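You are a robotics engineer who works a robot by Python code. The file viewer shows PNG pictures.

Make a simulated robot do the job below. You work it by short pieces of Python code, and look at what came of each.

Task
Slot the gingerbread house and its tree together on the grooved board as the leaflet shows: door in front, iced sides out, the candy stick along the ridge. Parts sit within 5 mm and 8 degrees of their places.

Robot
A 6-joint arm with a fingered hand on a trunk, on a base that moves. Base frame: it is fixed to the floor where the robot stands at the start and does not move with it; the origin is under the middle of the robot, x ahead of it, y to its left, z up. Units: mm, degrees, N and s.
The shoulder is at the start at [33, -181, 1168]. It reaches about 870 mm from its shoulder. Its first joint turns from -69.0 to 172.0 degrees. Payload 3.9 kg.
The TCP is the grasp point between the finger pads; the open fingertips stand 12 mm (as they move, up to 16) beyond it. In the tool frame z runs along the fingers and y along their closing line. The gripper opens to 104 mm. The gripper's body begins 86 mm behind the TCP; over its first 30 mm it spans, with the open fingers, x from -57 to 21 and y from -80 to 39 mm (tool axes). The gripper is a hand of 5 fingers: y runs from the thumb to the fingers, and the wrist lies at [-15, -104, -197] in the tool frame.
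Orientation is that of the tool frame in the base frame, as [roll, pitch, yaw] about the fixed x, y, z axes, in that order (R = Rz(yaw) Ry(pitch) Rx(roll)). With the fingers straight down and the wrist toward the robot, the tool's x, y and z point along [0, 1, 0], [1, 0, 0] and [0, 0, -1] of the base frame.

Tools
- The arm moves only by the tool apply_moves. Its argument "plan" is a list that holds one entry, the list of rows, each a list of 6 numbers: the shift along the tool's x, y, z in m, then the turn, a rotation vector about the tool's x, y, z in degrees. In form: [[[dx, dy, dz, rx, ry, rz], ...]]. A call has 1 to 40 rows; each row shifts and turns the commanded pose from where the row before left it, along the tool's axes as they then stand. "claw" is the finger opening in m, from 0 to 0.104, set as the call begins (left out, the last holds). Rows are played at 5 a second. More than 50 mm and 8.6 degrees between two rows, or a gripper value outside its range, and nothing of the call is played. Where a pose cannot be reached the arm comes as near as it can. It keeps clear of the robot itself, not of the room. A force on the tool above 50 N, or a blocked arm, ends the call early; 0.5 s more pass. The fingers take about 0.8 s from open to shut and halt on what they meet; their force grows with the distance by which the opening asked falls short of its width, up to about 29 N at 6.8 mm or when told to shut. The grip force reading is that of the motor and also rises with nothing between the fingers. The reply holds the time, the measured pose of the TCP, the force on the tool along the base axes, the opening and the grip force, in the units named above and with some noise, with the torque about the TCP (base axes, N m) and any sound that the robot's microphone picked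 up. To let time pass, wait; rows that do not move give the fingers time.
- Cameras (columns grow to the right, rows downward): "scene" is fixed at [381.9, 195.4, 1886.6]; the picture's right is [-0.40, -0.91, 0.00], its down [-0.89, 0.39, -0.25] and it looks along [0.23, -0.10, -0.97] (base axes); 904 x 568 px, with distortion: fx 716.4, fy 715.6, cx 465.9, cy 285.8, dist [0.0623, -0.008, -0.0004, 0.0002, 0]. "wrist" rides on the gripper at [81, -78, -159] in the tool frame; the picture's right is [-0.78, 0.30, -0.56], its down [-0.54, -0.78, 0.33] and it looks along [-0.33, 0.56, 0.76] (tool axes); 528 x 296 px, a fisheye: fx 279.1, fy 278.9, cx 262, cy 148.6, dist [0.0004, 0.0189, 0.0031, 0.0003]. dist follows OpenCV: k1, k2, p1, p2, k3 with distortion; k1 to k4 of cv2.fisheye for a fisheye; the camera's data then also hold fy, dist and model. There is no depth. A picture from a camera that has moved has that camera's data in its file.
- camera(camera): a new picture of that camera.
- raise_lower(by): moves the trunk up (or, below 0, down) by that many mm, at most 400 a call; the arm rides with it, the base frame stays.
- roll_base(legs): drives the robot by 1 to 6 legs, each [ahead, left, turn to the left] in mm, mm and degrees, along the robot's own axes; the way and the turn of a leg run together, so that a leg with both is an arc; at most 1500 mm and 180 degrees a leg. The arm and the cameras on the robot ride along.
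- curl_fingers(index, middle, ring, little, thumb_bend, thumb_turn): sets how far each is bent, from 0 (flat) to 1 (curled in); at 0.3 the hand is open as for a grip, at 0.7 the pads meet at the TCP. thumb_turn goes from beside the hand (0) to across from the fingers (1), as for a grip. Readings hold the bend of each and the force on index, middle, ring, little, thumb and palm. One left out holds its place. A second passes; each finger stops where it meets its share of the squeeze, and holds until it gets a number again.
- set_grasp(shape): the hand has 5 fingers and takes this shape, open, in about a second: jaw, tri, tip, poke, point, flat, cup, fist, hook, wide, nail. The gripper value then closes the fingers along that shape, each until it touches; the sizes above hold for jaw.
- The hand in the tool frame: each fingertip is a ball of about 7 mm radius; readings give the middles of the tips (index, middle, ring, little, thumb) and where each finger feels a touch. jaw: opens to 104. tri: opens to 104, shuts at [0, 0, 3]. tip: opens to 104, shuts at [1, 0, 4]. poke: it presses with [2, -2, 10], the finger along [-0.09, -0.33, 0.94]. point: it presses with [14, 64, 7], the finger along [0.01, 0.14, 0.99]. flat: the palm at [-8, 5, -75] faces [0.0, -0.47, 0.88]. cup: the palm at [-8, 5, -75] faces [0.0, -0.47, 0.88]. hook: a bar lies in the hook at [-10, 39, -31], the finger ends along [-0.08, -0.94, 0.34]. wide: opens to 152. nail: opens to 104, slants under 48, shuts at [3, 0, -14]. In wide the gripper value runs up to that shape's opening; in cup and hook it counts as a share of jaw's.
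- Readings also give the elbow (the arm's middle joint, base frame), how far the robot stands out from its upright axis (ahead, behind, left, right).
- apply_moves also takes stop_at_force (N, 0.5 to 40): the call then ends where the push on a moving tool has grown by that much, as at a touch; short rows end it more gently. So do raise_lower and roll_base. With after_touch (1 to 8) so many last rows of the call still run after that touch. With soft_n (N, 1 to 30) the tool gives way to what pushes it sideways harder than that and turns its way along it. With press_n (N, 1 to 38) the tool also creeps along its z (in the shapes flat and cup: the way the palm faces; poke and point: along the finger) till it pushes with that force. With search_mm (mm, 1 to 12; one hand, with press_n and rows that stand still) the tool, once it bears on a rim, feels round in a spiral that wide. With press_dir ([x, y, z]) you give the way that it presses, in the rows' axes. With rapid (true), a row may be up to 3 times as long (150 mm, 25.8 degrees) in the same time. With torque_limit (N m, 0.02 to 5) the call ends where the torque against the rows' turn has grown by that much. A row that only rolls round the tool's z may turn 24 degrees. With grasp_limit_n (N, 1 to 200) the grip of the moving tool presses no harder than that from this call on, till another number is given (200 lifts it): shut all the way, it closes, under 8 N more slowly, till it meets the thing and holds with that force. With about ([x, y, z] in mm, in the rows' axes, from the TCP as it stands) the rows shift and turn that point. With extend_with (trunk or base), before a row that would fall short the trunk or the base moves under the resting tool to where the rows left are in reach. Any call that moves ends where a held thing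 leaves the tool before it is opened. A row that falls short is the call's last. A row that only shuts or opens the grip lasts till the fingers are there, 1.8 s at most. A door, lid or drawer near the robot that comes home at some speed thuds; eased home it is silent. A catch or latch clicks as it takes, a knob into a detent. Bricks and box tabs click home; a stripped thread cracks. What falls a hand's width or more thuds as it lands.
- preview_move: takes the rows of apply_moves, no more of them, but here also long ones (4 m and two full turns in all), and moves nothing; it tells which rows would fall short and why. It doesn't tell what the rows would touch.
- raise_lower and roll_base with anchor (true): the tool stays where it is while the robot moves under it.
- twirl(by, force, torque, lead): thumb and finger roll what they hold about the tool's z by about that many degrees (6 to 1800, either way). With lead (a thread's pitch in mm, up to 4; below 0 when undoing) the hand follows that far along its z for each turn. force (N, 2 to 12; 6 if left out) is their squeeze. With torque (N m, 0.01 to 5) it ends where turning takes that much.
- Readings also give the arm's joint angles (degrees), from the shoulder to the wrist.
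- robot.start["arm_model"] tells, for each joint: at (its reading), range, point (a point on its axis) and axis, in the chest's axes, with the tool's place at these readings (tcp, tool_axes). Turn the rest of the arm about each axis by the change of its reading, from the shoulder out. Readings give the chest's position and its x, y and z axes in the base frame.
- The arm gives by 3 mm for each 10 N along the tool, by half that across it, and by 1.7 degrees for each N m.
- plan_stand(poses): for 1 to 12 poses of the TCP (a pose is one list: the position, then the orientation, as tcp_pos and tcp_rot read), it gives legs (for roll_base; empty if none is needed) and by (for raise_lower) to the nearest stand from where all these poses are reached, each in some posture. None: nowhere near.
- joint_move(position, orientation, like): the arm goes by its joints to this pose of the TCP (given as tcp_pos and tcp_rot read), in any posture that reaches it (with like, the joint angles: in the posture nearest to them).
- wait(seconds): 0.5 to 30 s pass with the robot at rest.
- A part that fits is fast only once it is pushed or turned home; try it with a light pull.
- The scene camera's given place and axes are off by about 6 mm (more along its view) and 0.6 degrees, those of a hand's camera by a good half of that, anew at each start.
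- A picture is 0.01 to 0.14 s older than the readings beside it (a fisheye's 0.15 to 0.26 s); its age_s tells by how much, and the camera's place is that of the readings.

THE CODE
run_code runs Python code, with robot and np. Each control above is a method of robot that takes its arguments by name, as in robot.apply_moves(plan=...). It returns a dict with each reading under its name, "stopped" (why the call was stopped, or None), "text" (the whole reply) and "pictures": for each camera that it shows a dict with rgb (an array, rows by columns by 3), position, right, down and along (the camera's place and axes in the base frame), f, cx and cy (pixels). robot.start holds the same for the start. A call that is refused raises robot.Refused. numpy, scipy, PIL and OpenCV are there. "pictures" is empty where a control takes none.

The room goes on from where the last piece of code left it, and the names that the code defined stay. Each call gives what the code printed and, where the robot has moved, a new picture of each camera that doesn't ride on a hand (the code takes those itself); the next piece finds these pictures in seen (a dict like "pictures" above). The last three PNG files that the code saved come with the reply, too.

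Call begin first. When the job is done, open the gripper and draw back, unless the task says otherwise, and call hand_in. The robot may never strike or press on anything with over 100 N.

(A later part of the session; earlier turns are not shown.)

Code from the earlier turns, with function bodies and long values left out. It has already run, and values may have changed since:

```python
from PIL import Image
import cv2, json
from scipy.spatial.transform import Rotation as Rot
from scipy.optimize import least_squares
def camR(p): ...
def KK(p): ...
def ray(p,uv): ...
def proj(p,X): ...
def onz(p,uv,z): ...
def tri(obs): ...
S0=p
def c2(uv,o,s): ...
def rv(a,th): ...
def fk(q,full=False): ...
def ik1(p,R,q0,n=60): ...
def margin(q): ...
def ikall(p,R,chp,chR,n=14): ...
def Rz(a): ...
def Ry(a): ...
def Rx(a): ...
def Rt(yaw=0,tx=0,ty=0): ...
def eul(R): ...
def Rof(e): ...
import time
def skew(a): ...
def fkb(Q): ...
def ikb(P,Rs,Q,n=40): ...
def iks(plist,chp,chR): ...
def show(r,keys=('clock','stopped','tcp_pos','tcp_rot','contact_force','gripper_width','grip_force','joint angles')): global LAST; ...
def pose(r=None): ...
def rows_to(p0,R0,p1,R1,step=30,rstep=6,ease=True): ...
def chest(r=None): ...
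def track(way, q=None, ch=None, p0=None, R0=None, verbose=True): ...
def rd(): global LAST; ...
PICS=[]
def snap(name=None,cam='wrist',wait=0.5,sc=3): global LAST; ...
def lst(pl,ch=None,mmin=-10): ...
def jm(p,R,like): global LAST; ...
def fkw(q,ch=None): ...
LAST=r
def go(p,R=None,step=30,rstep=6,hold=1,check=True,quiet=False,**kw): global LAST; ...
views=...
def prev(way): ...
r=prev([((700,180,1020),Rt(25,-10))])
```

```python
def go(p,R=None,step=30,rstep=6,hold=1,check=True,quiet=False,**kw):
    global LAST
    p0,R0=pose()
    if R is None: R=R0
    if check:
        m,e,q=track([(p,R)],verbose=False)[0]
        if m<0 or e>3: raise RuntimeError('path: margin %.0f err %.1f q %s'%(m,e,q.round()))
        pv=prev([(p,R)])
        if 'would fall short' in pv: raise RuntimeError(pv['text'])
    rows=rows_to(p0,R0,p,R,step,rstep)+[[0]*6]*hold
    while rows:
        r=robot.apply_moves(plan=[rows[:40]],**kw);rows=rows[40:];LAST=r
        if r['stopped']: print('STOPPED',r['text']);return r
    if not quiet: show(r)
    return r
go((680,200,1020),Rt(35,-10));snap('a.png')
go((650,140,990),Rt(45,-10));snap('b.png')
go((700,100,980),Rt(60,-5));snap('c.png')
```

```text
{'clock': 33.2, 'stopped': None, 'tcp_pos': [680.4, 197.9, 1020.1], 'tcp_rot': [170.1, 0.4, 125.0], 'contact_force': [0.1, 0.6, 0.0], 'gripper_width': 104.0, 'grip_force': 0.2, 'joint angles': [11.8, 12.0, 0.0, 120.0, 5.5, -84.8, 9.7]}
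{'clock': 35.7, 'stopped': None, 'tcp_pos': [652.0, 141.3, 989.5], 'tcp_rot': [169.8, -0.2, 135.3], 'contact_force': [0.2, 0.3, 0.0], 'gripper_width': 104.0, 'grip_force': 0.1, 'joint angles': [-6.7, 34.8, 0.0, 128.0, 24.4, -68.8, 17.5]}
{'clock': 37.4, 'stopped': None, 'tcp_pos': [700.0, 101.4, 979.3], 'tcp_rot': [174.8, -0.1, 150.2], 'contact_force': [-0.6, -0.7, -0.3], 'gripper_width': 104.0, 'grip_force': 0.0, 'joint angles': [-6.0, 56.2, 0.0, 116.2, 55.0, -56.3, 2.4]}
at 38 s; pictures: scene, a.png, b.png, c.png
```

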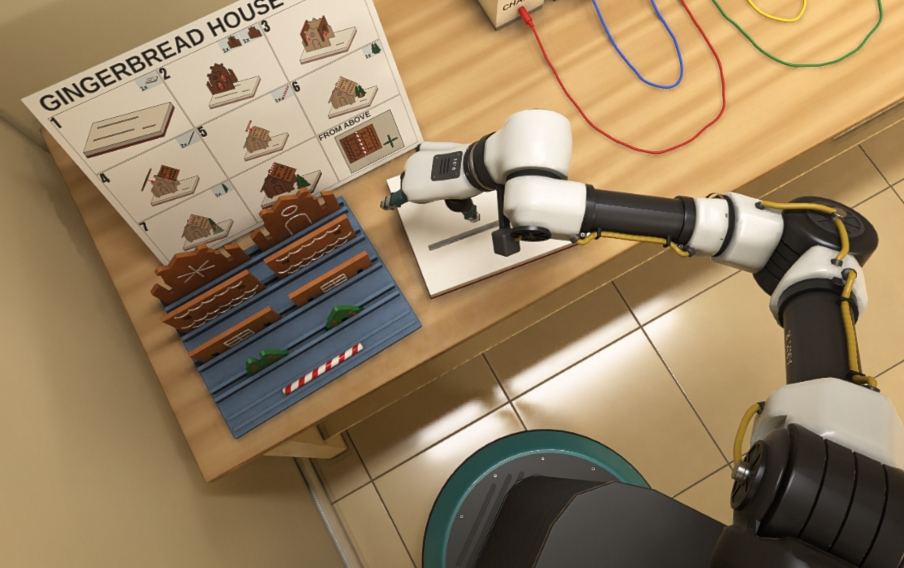

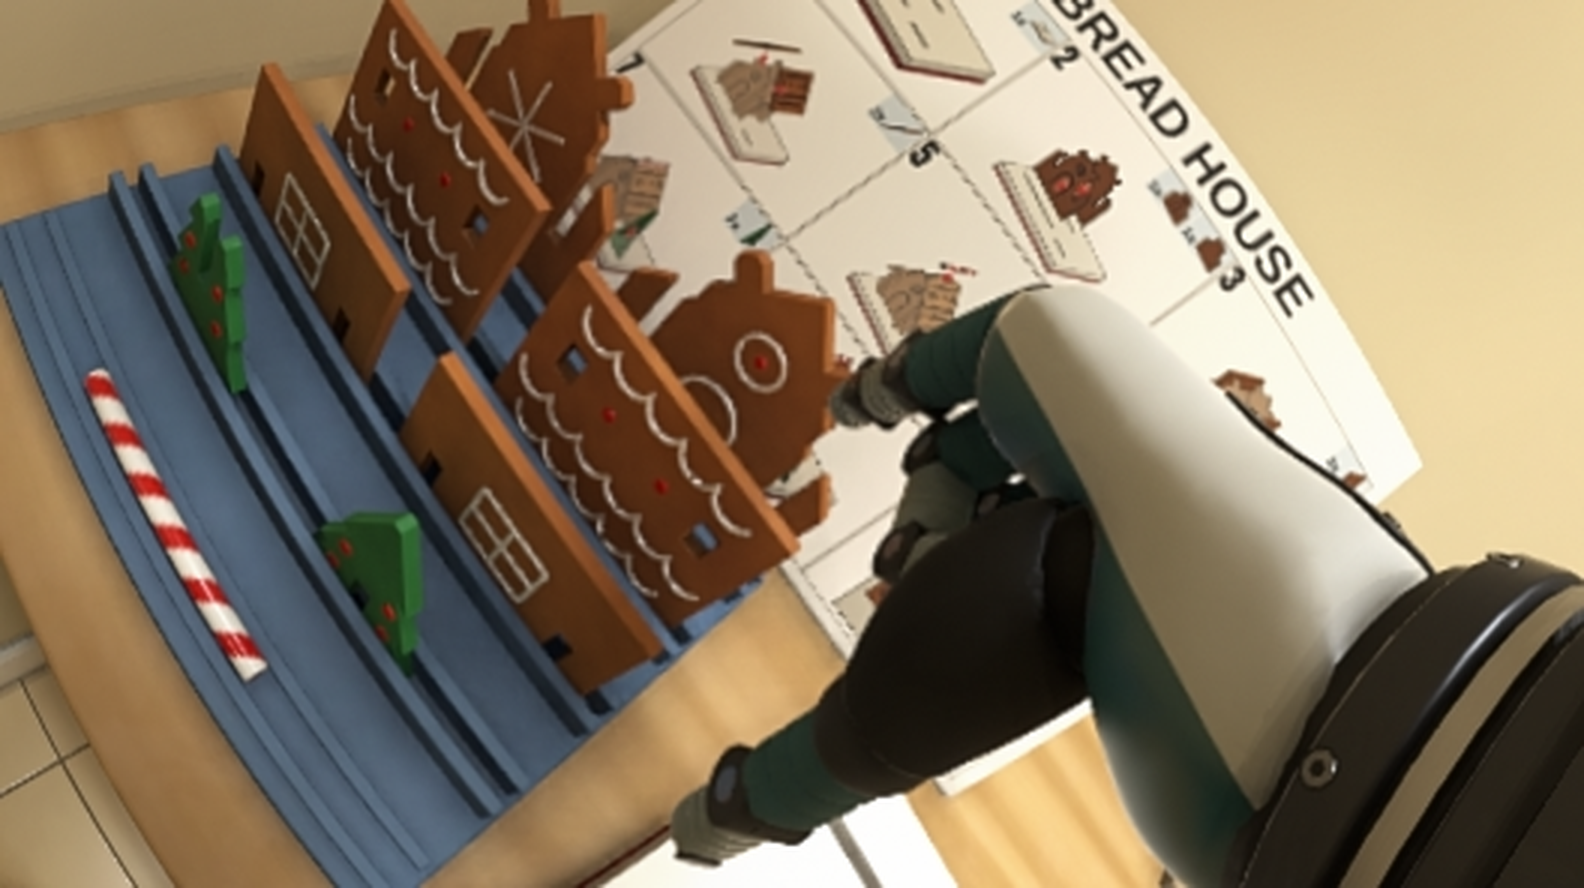

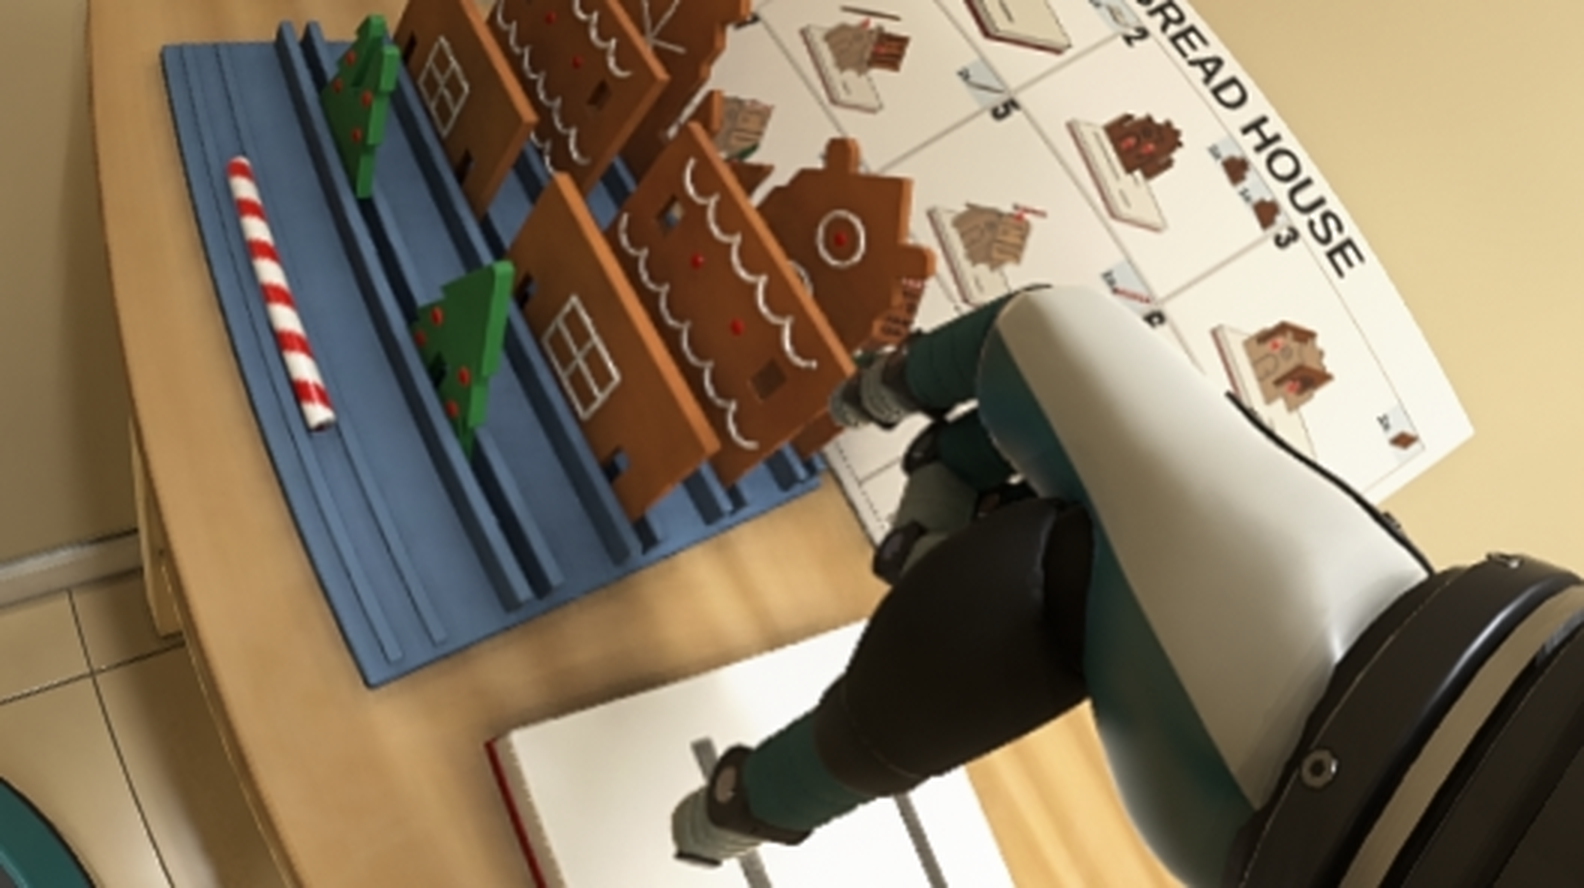

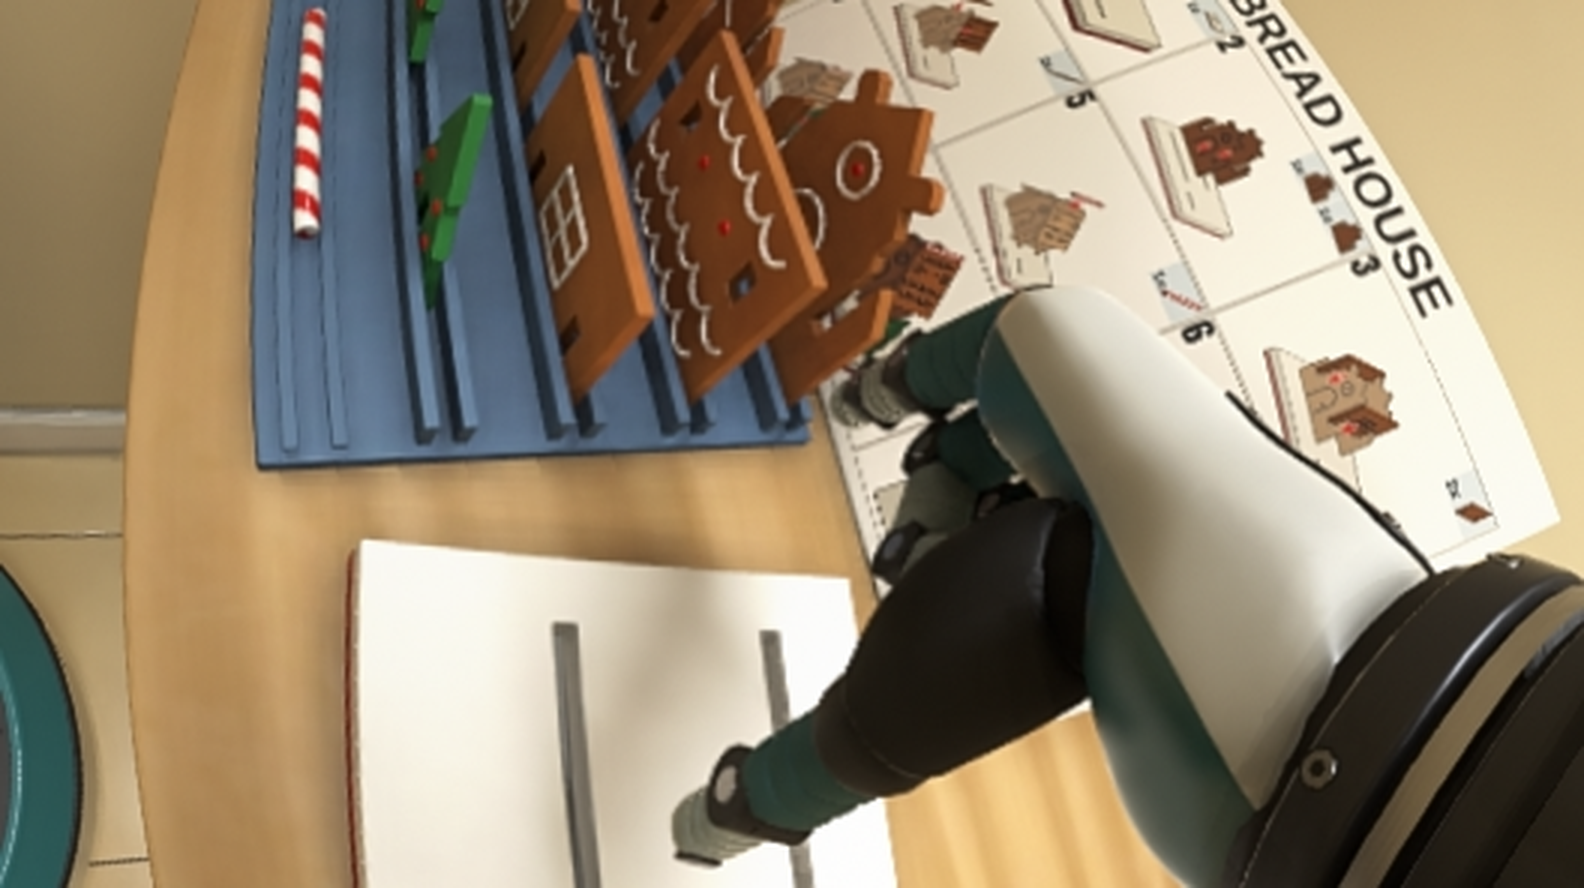

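```python
vs=[((730,40,950),Rt(80,0)),((760,-20,950),Rt(80,10)),((740,60,980),Rt(115,0)),((760,0,960),Rt(40,10))]
track(vs)
for i,v in enumerate(vs):
    try: go(*v);snap('abcd'[i]+'.png',sc=2)
    except RuntimeError as e: print(e)
print(len(PICS))
```

```text
[730.  40. 950.] margin 34 err 0.0 [  1.  60.  97.  82. -64. -37.]
[760. -20. 950.] margin 38 err 0.0 [  9.  59.  88.  76. -77. -43.]
[740.  60. 980.] margin 14 err 0.0 [  28.   46.   79.   80. -101.  -73.]
[760.   0. 960.] margin 18 err 0.0 [  1.  58. 100.  55. -70.  10.]
{'clock': 39.3, 'stopped': None, 'tcp_pos': [729.5, 40.3, 950.1], 'tcp_rot': [-179.9, -0.3, 170.1], 'contact_force': [-0.7, -0.1, -0.4], 'gripper_width': 104.0, 'grip_force': 0.0, 'joint angles': [1.1, 60.3, 0.0, 98.1, 81.7, -64.3, -36.5]}
{'clock': 41.2, 'stopped': None, 'tcp_pos': [760.6, -19.5, 950.1], 'tcp_rot': [-170.0, 0.1, 169.9], 'contact_force': [0.4, 0.4, -0.8], 'gripper_width': 104.0, 'grip_force': 0.0, 'joint angles': [8.2, 59.2, 0.0, 88.7, 76.4, -76.8, -41.6]}
{'clock': 44.4, 'stopped': None, 'tcp_pos': [738.9, 60.4, 980.8], 'tcp_rot': [-180.0, -0.2, -154.8], 'contact_force': [-0.1, 0.2, -0.4], 'gripper_width': 104.0, 'grip_force': 0.1, 'joint angles': [26.9, 46.6, 0.0, 80.1, 80.8, -101.3, -72.0]}
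{'clock': 48.7, 'stopped': None, 'tcp_pos': [760.5, -1.3, 959.1], 'tcp_rot': [-170.0, 0.3, 129.9], 'contact_force': [0.3, -0.1, 0.3], 'gripper_width': 104.0, 'grip_force': 0.1, 'joint angles': [-0.3, 59.4, 0.0, 101.5, 54.2, -68.8, 11.2]}
13
at 49 s; pictures: scene, b.png, c.png, d.png
```

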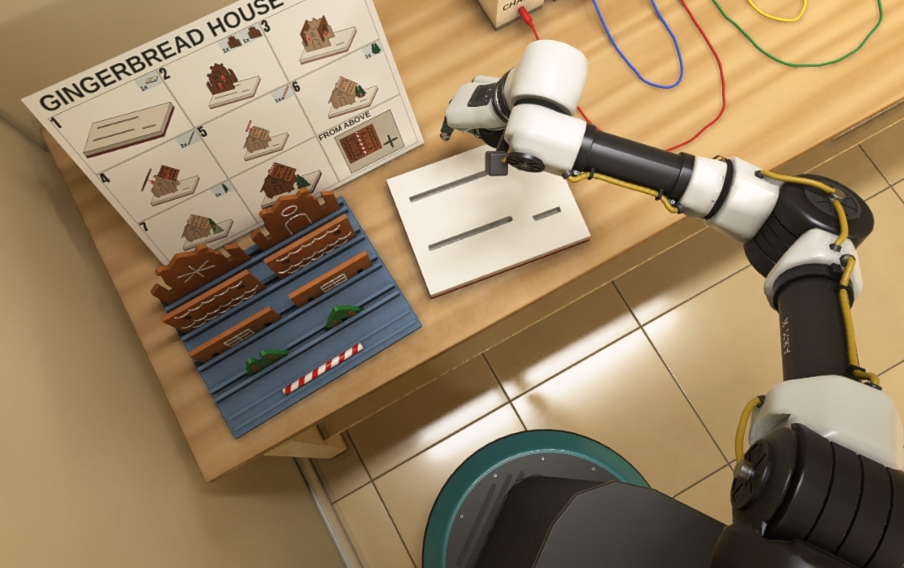

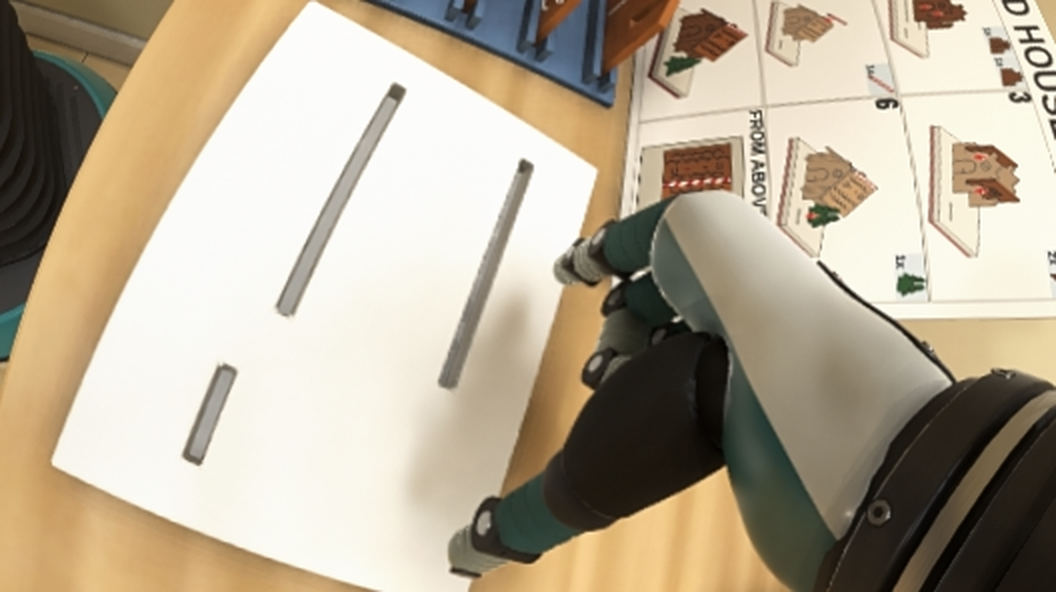

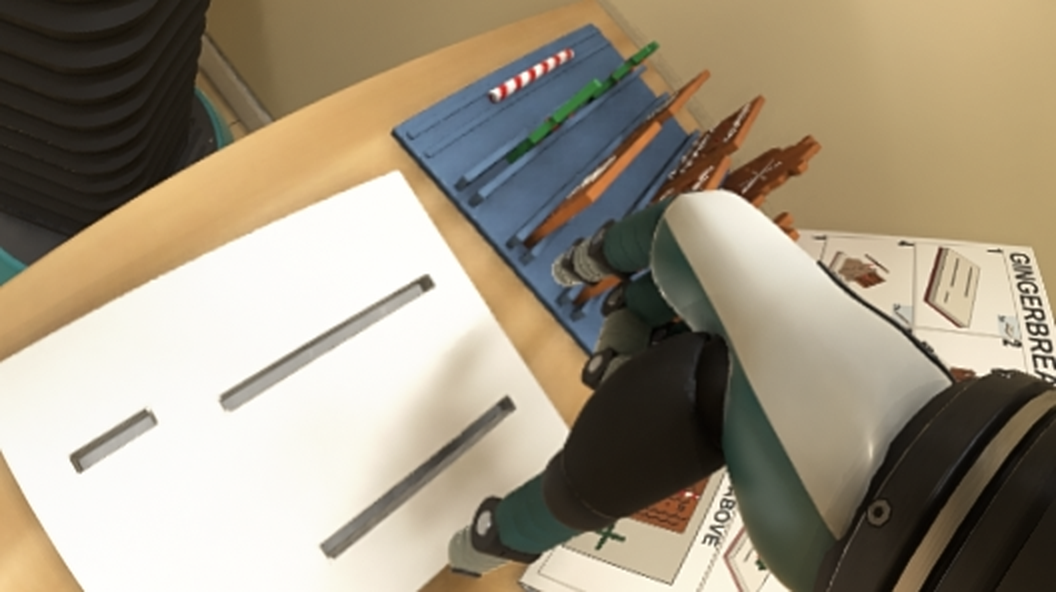

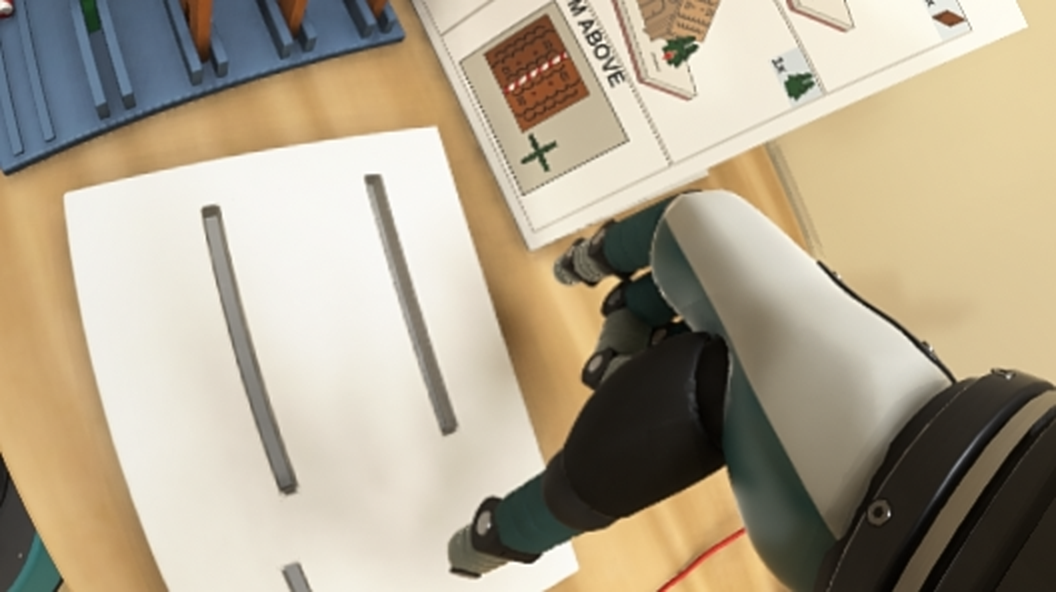

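```python
def u3(x,y,s=3): return ((x+.5)/s-.5,(y+.5)/s-.5)
A,e=tri([(PICS[3],u3(668,45)),(PICS[6],u3(930,133)),(PICS[4],u3(884,236))]);print(A,e)
B,e=tri([(PICS[3],u3(912,255)),(PICS[2],u3(757,142)),(PICS[8],u3(1210,320))]);print(B,e)
C,e=tri([(PICS[3],u3(540,212)),(PICS[6],u3(785,237)),(PICS[2],u3(412,107)),(PICS[4],u3(754,388))]);print(C,e)
print(tri([(PICS[3],u3(1268,277)),(PICS[8],u3(1560,520)),(PICS[4],u3(1370,417))]))
# hand mask
HM=np.zeros((296,528),np.uint8)
cv2.fillPoly(HM,[(np.array([(815,400),(880,335),(1000,275),(1110,275),(1250,380),(1440,550),(1584,540),(1584,888),(1160,888),(1075,725),(830,830),(700,880),(655,840),(690,745),(800,690),(865,590),(860,540),(895,440),(830,440)])/3).astype(np.int32)],1)
# nominal mount
def mount(p): 
    return p['tR'].T@(p['position']-p['tp']), camR(p)@p['tR']
for p in PICS[:13:3]: print(mount(p)[0],mount(p)[1].ravel().round(3))
ex=(B-A)/np.linalg.norm(B-A);ey=(C-A)-ex*((C-A)@ex);ey/=np.linalg.norm(ey);print(ex,ey)
def ortho(p,O,ex,ey,xr,yr,res=0.5,mask=False):
    xs=np.arange(xr[0],xr[1],res);ys=np.arange(yr[0],yr[1],res)
    X=np.array(O)+xs[None,:,None]*ex+ys[:,None,None]*ey
    uv=proj(p,X.reshape(-1,3)).reshape(len(ys),len(xs),2).astype(np.float32)
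    im=cv2.remap(p['rgb'],uv[...,0],uv[...,1],cv2.INTER_CUBIC)
    if mask:
        m=(1-HM) if p['model']=='fisheye' else np.ones(p['rgb'].shape[:2],np.uint8)
        return im,cv2.remap(m,uv[...,0],uv[...,1],cv2.INTER_NEAREST)
    return im
LF=(A,ex,ey,(-160,290),(-130,180))
ims=[ortho(p,*LF,res=.6) for p in (S0,PICS[2],PICS[4],PICS[8])]
Image.fromarray(np.vstack([np.hstack(ims[:2]),np.hstack(ims[2:])])).save('a.png')
```

```text
[ 903.88  337.03 1029.13] [array([-1.4,  0.9]), array([0.3, 0.2]), array([ 1.1, -1. ])]
[ 925.64  203.52 1025.98] [array([ 0.4, -0.2]), array([-1.6,  0.2]), array([1.1, 0.5])]
[865.91 332.45 952.47] [array([-1.6,  0.6]), array([0.9, 1.9]), array([-0.5, -1.3]), array([ 0.6, -0.9])]
(array([ 991.08,   70.9 , 1129.  ]), [array([-0.3, -0.2]), array([0.2, 0.1]), array([0.1, 0.2])])
[  81.3   -78.03 -157.97] [-0.78  0.3  -0.56 -0.54 -0.78  0.33 -0.33  0.56  0.76]
[  81.15  -77.56 -158.68] [-0.78  0.29 -0.56 -0.53 -0.78  0.34 -0.34  0.56  0.76]
[  82.33  -78.21 -158.13] [-0.78  0.3  -0.55 -0.54 -0.78  0.33 -0.33  0.56  0.76]
[  81.39  -78.35 -157.64] [-0.78  0.29 -0.56 -0.53 -0.78  0.33 -0.34  0.56  0.76]
[  81.28  -80.18 -159.02] [-0.78  0.29 -0.56 -0.53 -0.78  0.33 -0.33  0.56  0.76]
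[ 0.16 -0.99 -0.02] [-0.44 -0.05 -0.89]
at 49 s; pictures: a.png
```

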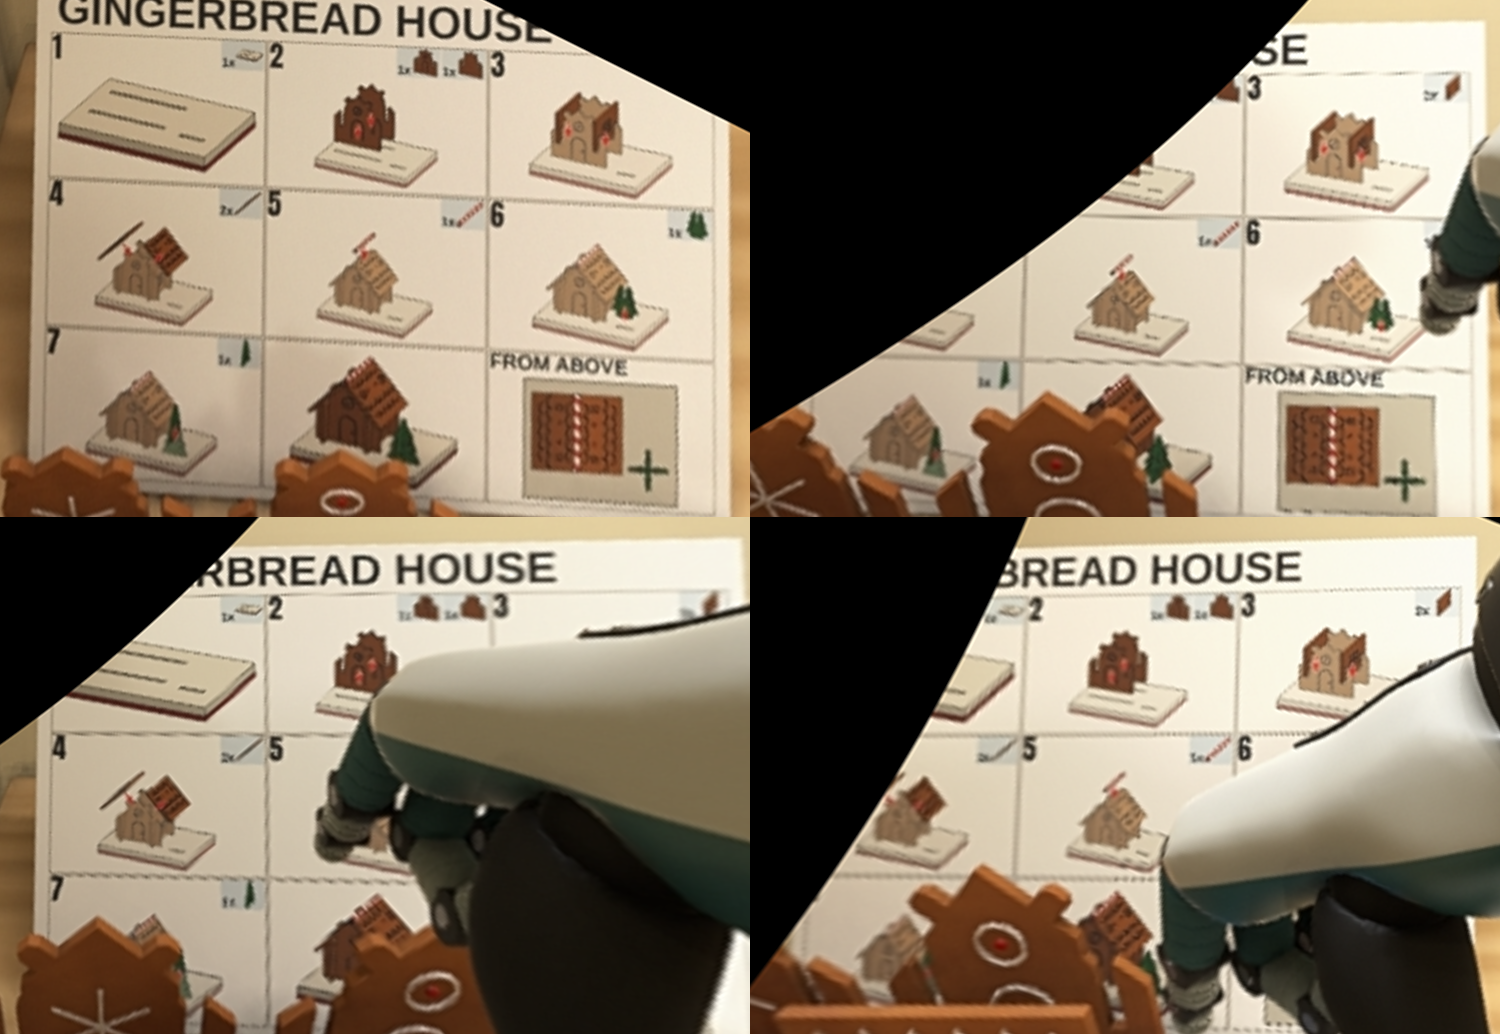

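```python
def gray(im): return cv2.cvtColor(im,cv2.COLOR_RGB2GRAY).astype(np.float32)
def subpk(c):
    _,mx,_,(x,y)=cv2.minMaxLoc(c)
    if x in(0,c.shape[1]-1) or y in(0,c.shape[0]-1): return None
    dx=(c[y,x-1]-c[y,x+1])/(2*(c[y,x-1]-2*mx+c[y,x+1])+1e-12);dy=(c[y-1,x]-c[y+1,x])/(2*(c[y-1,x]-2*mx+c[y+1,x])+1e-12)
    return mx,x+dx,y+dy
def match_plane(pics,PL,refi,res=0.6,hw=20,sr=22,npt=60,thr=0.85,pts=None):
    O,ex,ey,xr,yr=PL
    os_=[ortho(p,*PL,res=res,mask=True) for p in pics]
    G=[cv2.GaussianBlur(gray(o[0]),(0,0),1.2) for o in os_]
    Ms=[cv2.erode(o[1],np.ones((2*hw+1,2*hw+1),np.uint8),borderValue=0) for o in os_]
    if pts is None:
        pts=cv2.goodFeaturesToTrack(G[refi],npt,0.03,hw*1.3,mask=Ms[refi],blockSize=15).reshape(-1,2).astype(int)
    else: pts=np.round((np.array(pts)-[xr[0],yr[0]])/res).astype(int)
    tr=[]
    for x,y in pts:
        T=G[refi][y-hw:y+hw+1,x-hw:x+hw+1];ob={}
        for i,g in enumerate(G):
            x0,y0=max(0,x-hw-sr),max(0,y-hw-sr)
            c=cv2.matchTemplate(g[y0:y+hw+sr+1,x0:x+hw+sr+1],T,cv2.TM_CCOEFF_NORMED);s=subpk(c)
            if s is None or s[0]<thr: continue
            xx,yy=x0+s[1]+hw,y0+s[2]+hw
            if not Ms[i][int(round(yy)),int(round(xx))]: continue
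            ob[i]=proj(pics[i],O+(xr[0]+xx*res)*ex+(yr[0]+yy*res)*ey)
        if len(ob)>=3: tr.append([O+(xr[0]+x*res)*ex+(yr[0]+y*res)*ey,ob])
    return tr
CP=PICS[:13]+[S0]
TR=match_plane(CP,LF,13,npt=70)+match_plane(CP,LF,8,npt=30,thr=0.88)
print(len(TR),[sum(i in t[1] for t in TR) for i in range(14)])
bz=877
BF=(np.array([734.8,48.5,bz]),Rz(-2.9)@[0,-1,0],Rz(-2.9)@[-1,0,0],(-120,200),(-120,140))
ims=[ortho(p,*BF,res=.6) for p in (S0,PICS[9],PICS[10],PICS[11],PICS[12],PICS[8])]
Image.fromarray(np.vstack([np.hstack(ims[:3]),np.hstack(ims[3:])])).save('a.png')
```

```text
57 [28, 43, 34, 27, 15, 18, 21, 29, 32, 31, 25, 1, 12, 37]
at 49 s; pictures: a.png
```

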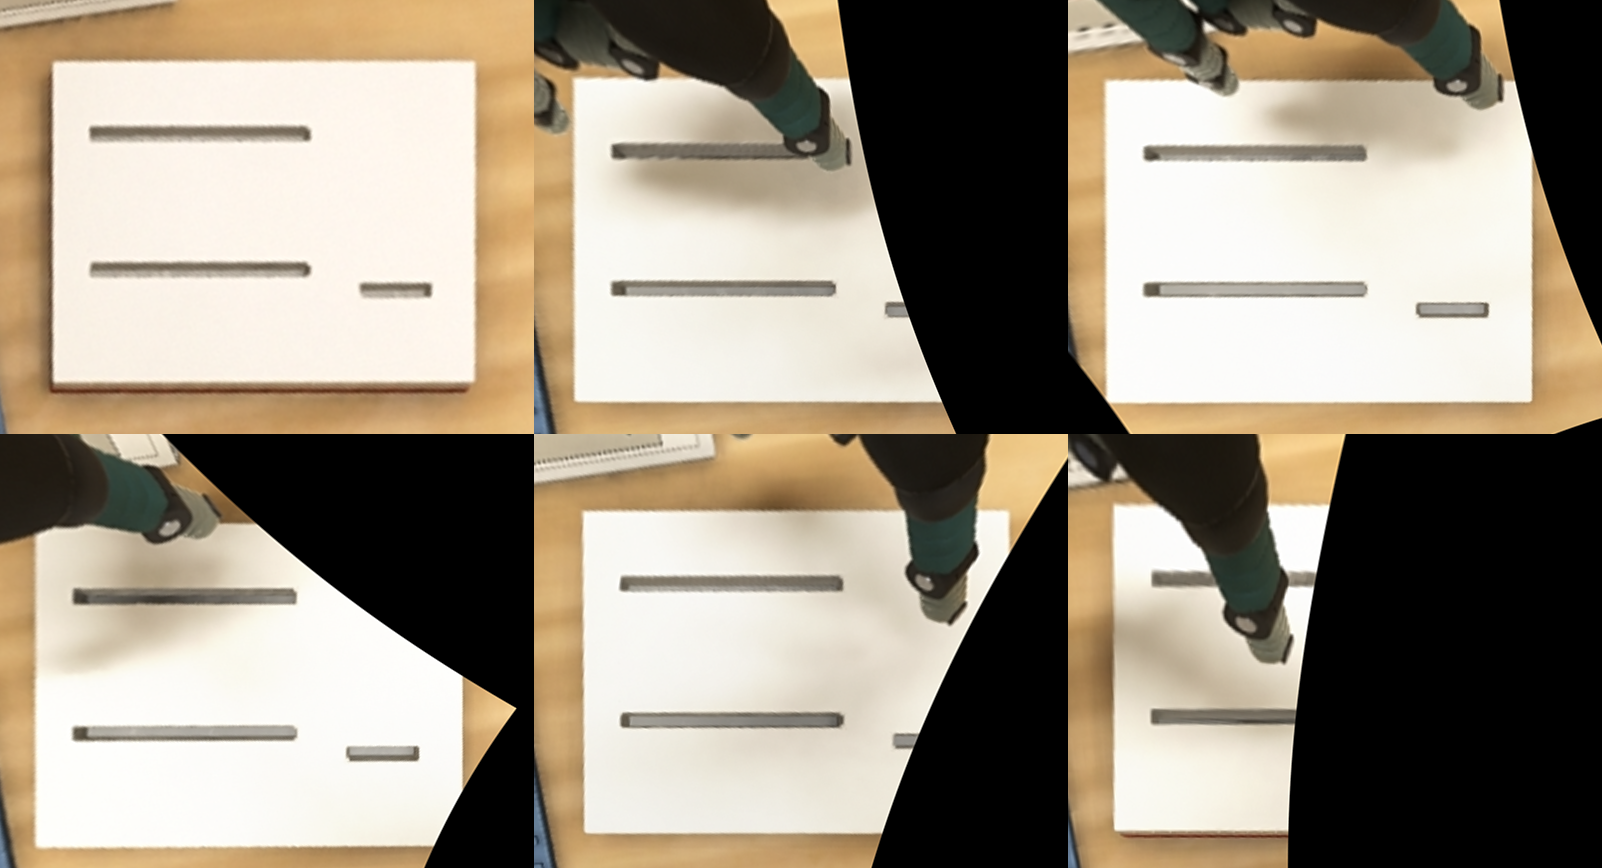

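```python
def px2(x,y,PL=BF,res=.6): return (PL[3][0]+x*res,PL[4][0]+y*res)
# features in view 10's ortho (x offset 1068)
pts=[px2(x-1068,y) for x,y in [(1106,82),(1106,401),(1532,401),(1146,153),(1365,153),(1146,289),(1365,289),(1420,309),(1486,309)]]
TB=match_plane(CP,BF,10,hw=16,sr=28,pts=pts,thr=0.88)
print([(sorted(t[1])) for t in TB])
def withpose(p,pos,Rc):
    q=dict(p);q['position']=np.array(pos);q['right'],q['down'],q['along']=Rc;return q
def adj(p,d):  # camera-frame small change
    Rc=camR(p);return withpose(p,p['position']+Rc.T@d[:3],Rot.from_rotvec(np.radians(d[3:])).as_matrix()@Rc)
MT=np.mean([mount(p)[0] for p in PICS[:13]],0);MR=Rot.from_matrix([mount(p)[1] for p in PICS[:13]]).mean().as_matrix()
def fromtcp(p): return withpose(p,p['tp']+p['tR']@MT,MR@p['tR'].T)
from scipy.sparse import lil_matrix
def BA(tracks,cams,sp=0.7,sr=0.15,fs=0.5):
    n=len(cams);m=len(tracks)
    obs=[[(j,t[1][i]) for j,t in enumerate(tracks) if i in t[1]] for i in range(n)]
    idx=[np.array([o[0] for o in ob],int) for ob in obs];uv=[np.array([o[1] for o in ob]) for ob in obs]
    def cs(x):
        return [adj(c,x[:6]+x[12+6*i:18+6*i]) if c['model']=='fisheye' else adj(c,x[6:12]) for i,c in enumerate(cams)]
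    def f(x):
        X=x[12+6*n:].reshape(-1,3);r=[]
        for i,c in enumerate(cs(x)):
            if len(idx[i]): 
                e=(proj(c,X[idx[i]])-uv[i]).ravel()/0.25
                r.append(e/np.sqrt(np.sqrt(1+(e/2)**2)))
        r.append((x[12:12+6*n].reshape(-1,6)/([sp]*3+[sr]*3)).ravel());r.append(x[:12]/[4,4,4,.5,.5,.5,8,8,8,.8,.8,.8])
        return np.concatenate(r)
    x0=np.r_[np.zeros(12+6*n),np.ravel([t[0] for t in tracks])]
    s=least_squares(f,x0,method='trf',x_scale='jac',max_nfev=25)
    C=np.linalg.inv(s.jac.T@s.jac)
    return s,cs(s.x),np.sqrt(np.diag(C)),s.x[12+6*n:].reshape(-1,3)
t=time.time()
for nm,cams in (('cam',CP),('tcp',[fromtcp(p) for p in CP[:13]]+[S0])):
    s,cc,sd,X=BA(TR+TB,cams)
    print(nm,s.cost,len(s.fun),time.time()-t);print(s.x[:12],sd[:12]);print(s.x[12:12+6*13].reshape(-1,6).std(0));print(X[-len(TB):])
```

```text
[[0, 1, 2, 3, 10, 12, 13], [0, 1, 2, 8, 9, 10, 11, 12, 13], [10, 11, 12, 13], [0, 1, 2, 8, 9, 10, 11, 12, 13], [9, 10, 11, 12, 13], [10, 11, 13], [10, 11, 13]]
cam 175.34339742825796 882 17.217604875564575
[-2.65  2.82 -3.3   0.02  0.33  0.13  3.54 -4.05  6.56  0.84 -0.19  0.27] [1.13 0.9  1.4  0.12 0.11 0.15 2.76 3.27 2.51 0.18 0.15 0.18]
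[0.19 0.24 0.33 0.07 0.04 0.05]
[[801.67 131.09 884.43]
 [759.64 110.55 884.03]
 [753.26 -17.26 884.53]
 [680.13 114.22 884.69]
 [674.12 -13.33 884.73]
 [660.96 -45.01 885.51]
 [659.08 -83.4  884.57]]
tcp 177.7169678213591 882 37.117284059524536
[-2.71  2.93 -2.53 -0.03  0.38  0.09  4.15 -4.68  7.06  0.88 -0.12  0.27] [1.13 0.9  1.4  0.12 0.11 0.15 2.76 3.27 2.51 0.18 0.15 0.18]
[0.29 0.25 0.44 0.06 0.06 0.04]
[[802.06 131.64 883.6 ]
 [760.   111.1  883.3 ]
 [753.66 -16.73 883.56]
 [680.47 114.75 884.05]
 [674.47 -12.82 883.77]
 [661.28 -44.5  884.62]
 [659.4  -82.91 883.64]]
at 49 s; pictures: none, as the robot has not moved
```

```python
def blend(p):
    a=fromtcp(p);Rm=Rot.from_matrix([camR(a),camR(p)]).mean().as_matrix()
    return withpose(p,(a['position']+p['position'])/2,Rm)
RAW=[blend(p) for p in CP[:13]]+[S0]
s,CC,sd,X=BA(TR+TB,RAW,sp=0.5,sr=0.1)
HE=s.x[:6].copy();SE=s.x[6:12].copy();print(s.cost,HE,SE,sd[:6])
def cal(p): return adj(blend(p),HE) if p['model']=='fisheye' else adj(p,SE)
def T3(*a): 
    X,e=tri([(CC[i],u3(x,y)) for i,x,y in a]);print(X,np.abs(e).max());return X
print('door dot');d1=T3((2,372,238),(3,553,405),(4,823,603),(6,760,363),(7,840,241),(8,857,170))
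print('door knob');T3((2,358,335),(3,515,488),(4,757,656))
print('star');s1=T3((2,130,75),(3,208,205),(4,454,411),(5,469,378),(6,523,125))
print('roofR dots');r1=T3((2,242,331),(3,418,524),(6,609,414),(7,697,260),(8,704,162));r2=T3((2,304,384),(3,497,578),(6,661,486),(7,737,326),(8,724,228))
print('roofL dots');r3=T3((3,80,272),(4,339,496),(5,351,456),(6,408,125));r4=T3((3,144,324),(4,420,551),(5,430,513),(6,445,180))
print('windows');w1=T3((2,177,484),(3,370,696),(6,503,545),(7,580,356),(8,562,227));w2=T3((4,295,673),(5,298,629),(6,303,230),(7,441,86))
print('stick');T3((6,97,377),(7,238,162),(8,315,14));T3((6,252,671),(7,321,421),(8,306,230))
print('rack corner');T3((7,371,684),(8,259,466),(2,161,868))
```

```text
176.10717484835737 [-2.83  2.98 -2.82 -0.    0.36  0.09] [ 4.06 -4.29  6.72  0.87 -0.14  0.26] [0.89 0.7  1.1  0.09 0.09 0.12]
door dot
[779.64 272.98 962.66] 0.5
door knob
[781.19 264.45 907.34] 0.4
star
[758.91 419.58 938.19] 0.6
roofR dots
[727.93 281.77 933.51] 0.2
[732.69 250.29 933.05] 0.6
roofL dots
[707.03 428.04 932.96] 0.3
[711.35 396.34 933.29] 0.3
windows
[681.3  259.2  902.67] 0.3
[660.69 405.27 902.11] 1.0
stick
[571.51 378.77 875.55] 0.3
[588.56 259.84 871.83] 0.5
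rack corner
[583.44 169.75 862.57] 0.5
at 49 s; pictures: none, as the robot has not moved
```

```python
from PIL import ImageDraw
RY=8.1
rx=Rz(RY)@[1,0,0];ry=Rz(RY)@[0,1,0];ez=np.array([0,0,1.])
def grid(im,xr,yr,res,step=10,flipy=True):
    I=Image.fromarray(im);d=ImageDraw.Draw(I,'RGBA')
    for x in range(int(np.ceil(xr[0]/step))*step,int(xr[1]),step):
        px=(x-xr[0])/res;d.line([(px,0),(px,I.size[1])],fill=(0,255,255,110 if x==0 else 50));d.text((px+2,2),str(x),fill=(0,0,255,255))
    for y in range(int(np.ceil(yr[0]/step))*step,int(yr[1]),step):
        py=(y-yr[0])/res;d.line([(0,py),(I.size[0],py)],fill=(0,255,255,50));d.text((2,py+1),str(-y if flipy else y),fill=(0,0,255,255))
    return np.array(I)
def face(p,O,ex,xr,zr,res=.2,up=ez):
    O=np.array(O,float);yr=(-zr[1],-zr[0])
    return grid(ortho(p,O,ex,-up,xr,yr,res),xr,yr,res)
def tile(ims,nc=2,name='a.png'):
    while len(ims)%nc: ims=ims+[np.zeros_like(ims[0])]
    Image.fromarray(np.vstack([np.hstack(ims[i:i+nc]) for i in range(0,len(ims),nc)])).save(name)
O=np.r_[(d1+1.0*rx)[:2],0]
tile([face(CC[i],O,-ry,(-80,80),(860,1000)) for i in (2,3,6,8)],2,'a.png')
O=np.r_[(s1+0.5*rx)[:2],0]
tile([face(CC[i],O,-ry,(-80,80),(860,1000)) for i in (1,3,4,5)],2,'b.png')
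O=np.r_[((r1+r2)/2+1*rx)[:2],0]
tile([face(CC[i],O,-ry,(-80,80),(860,980)) for i in (2,6,7,8)],2,'c.png')
```

```text
at 49 s; pictures: a.png, b.png, c.png
```

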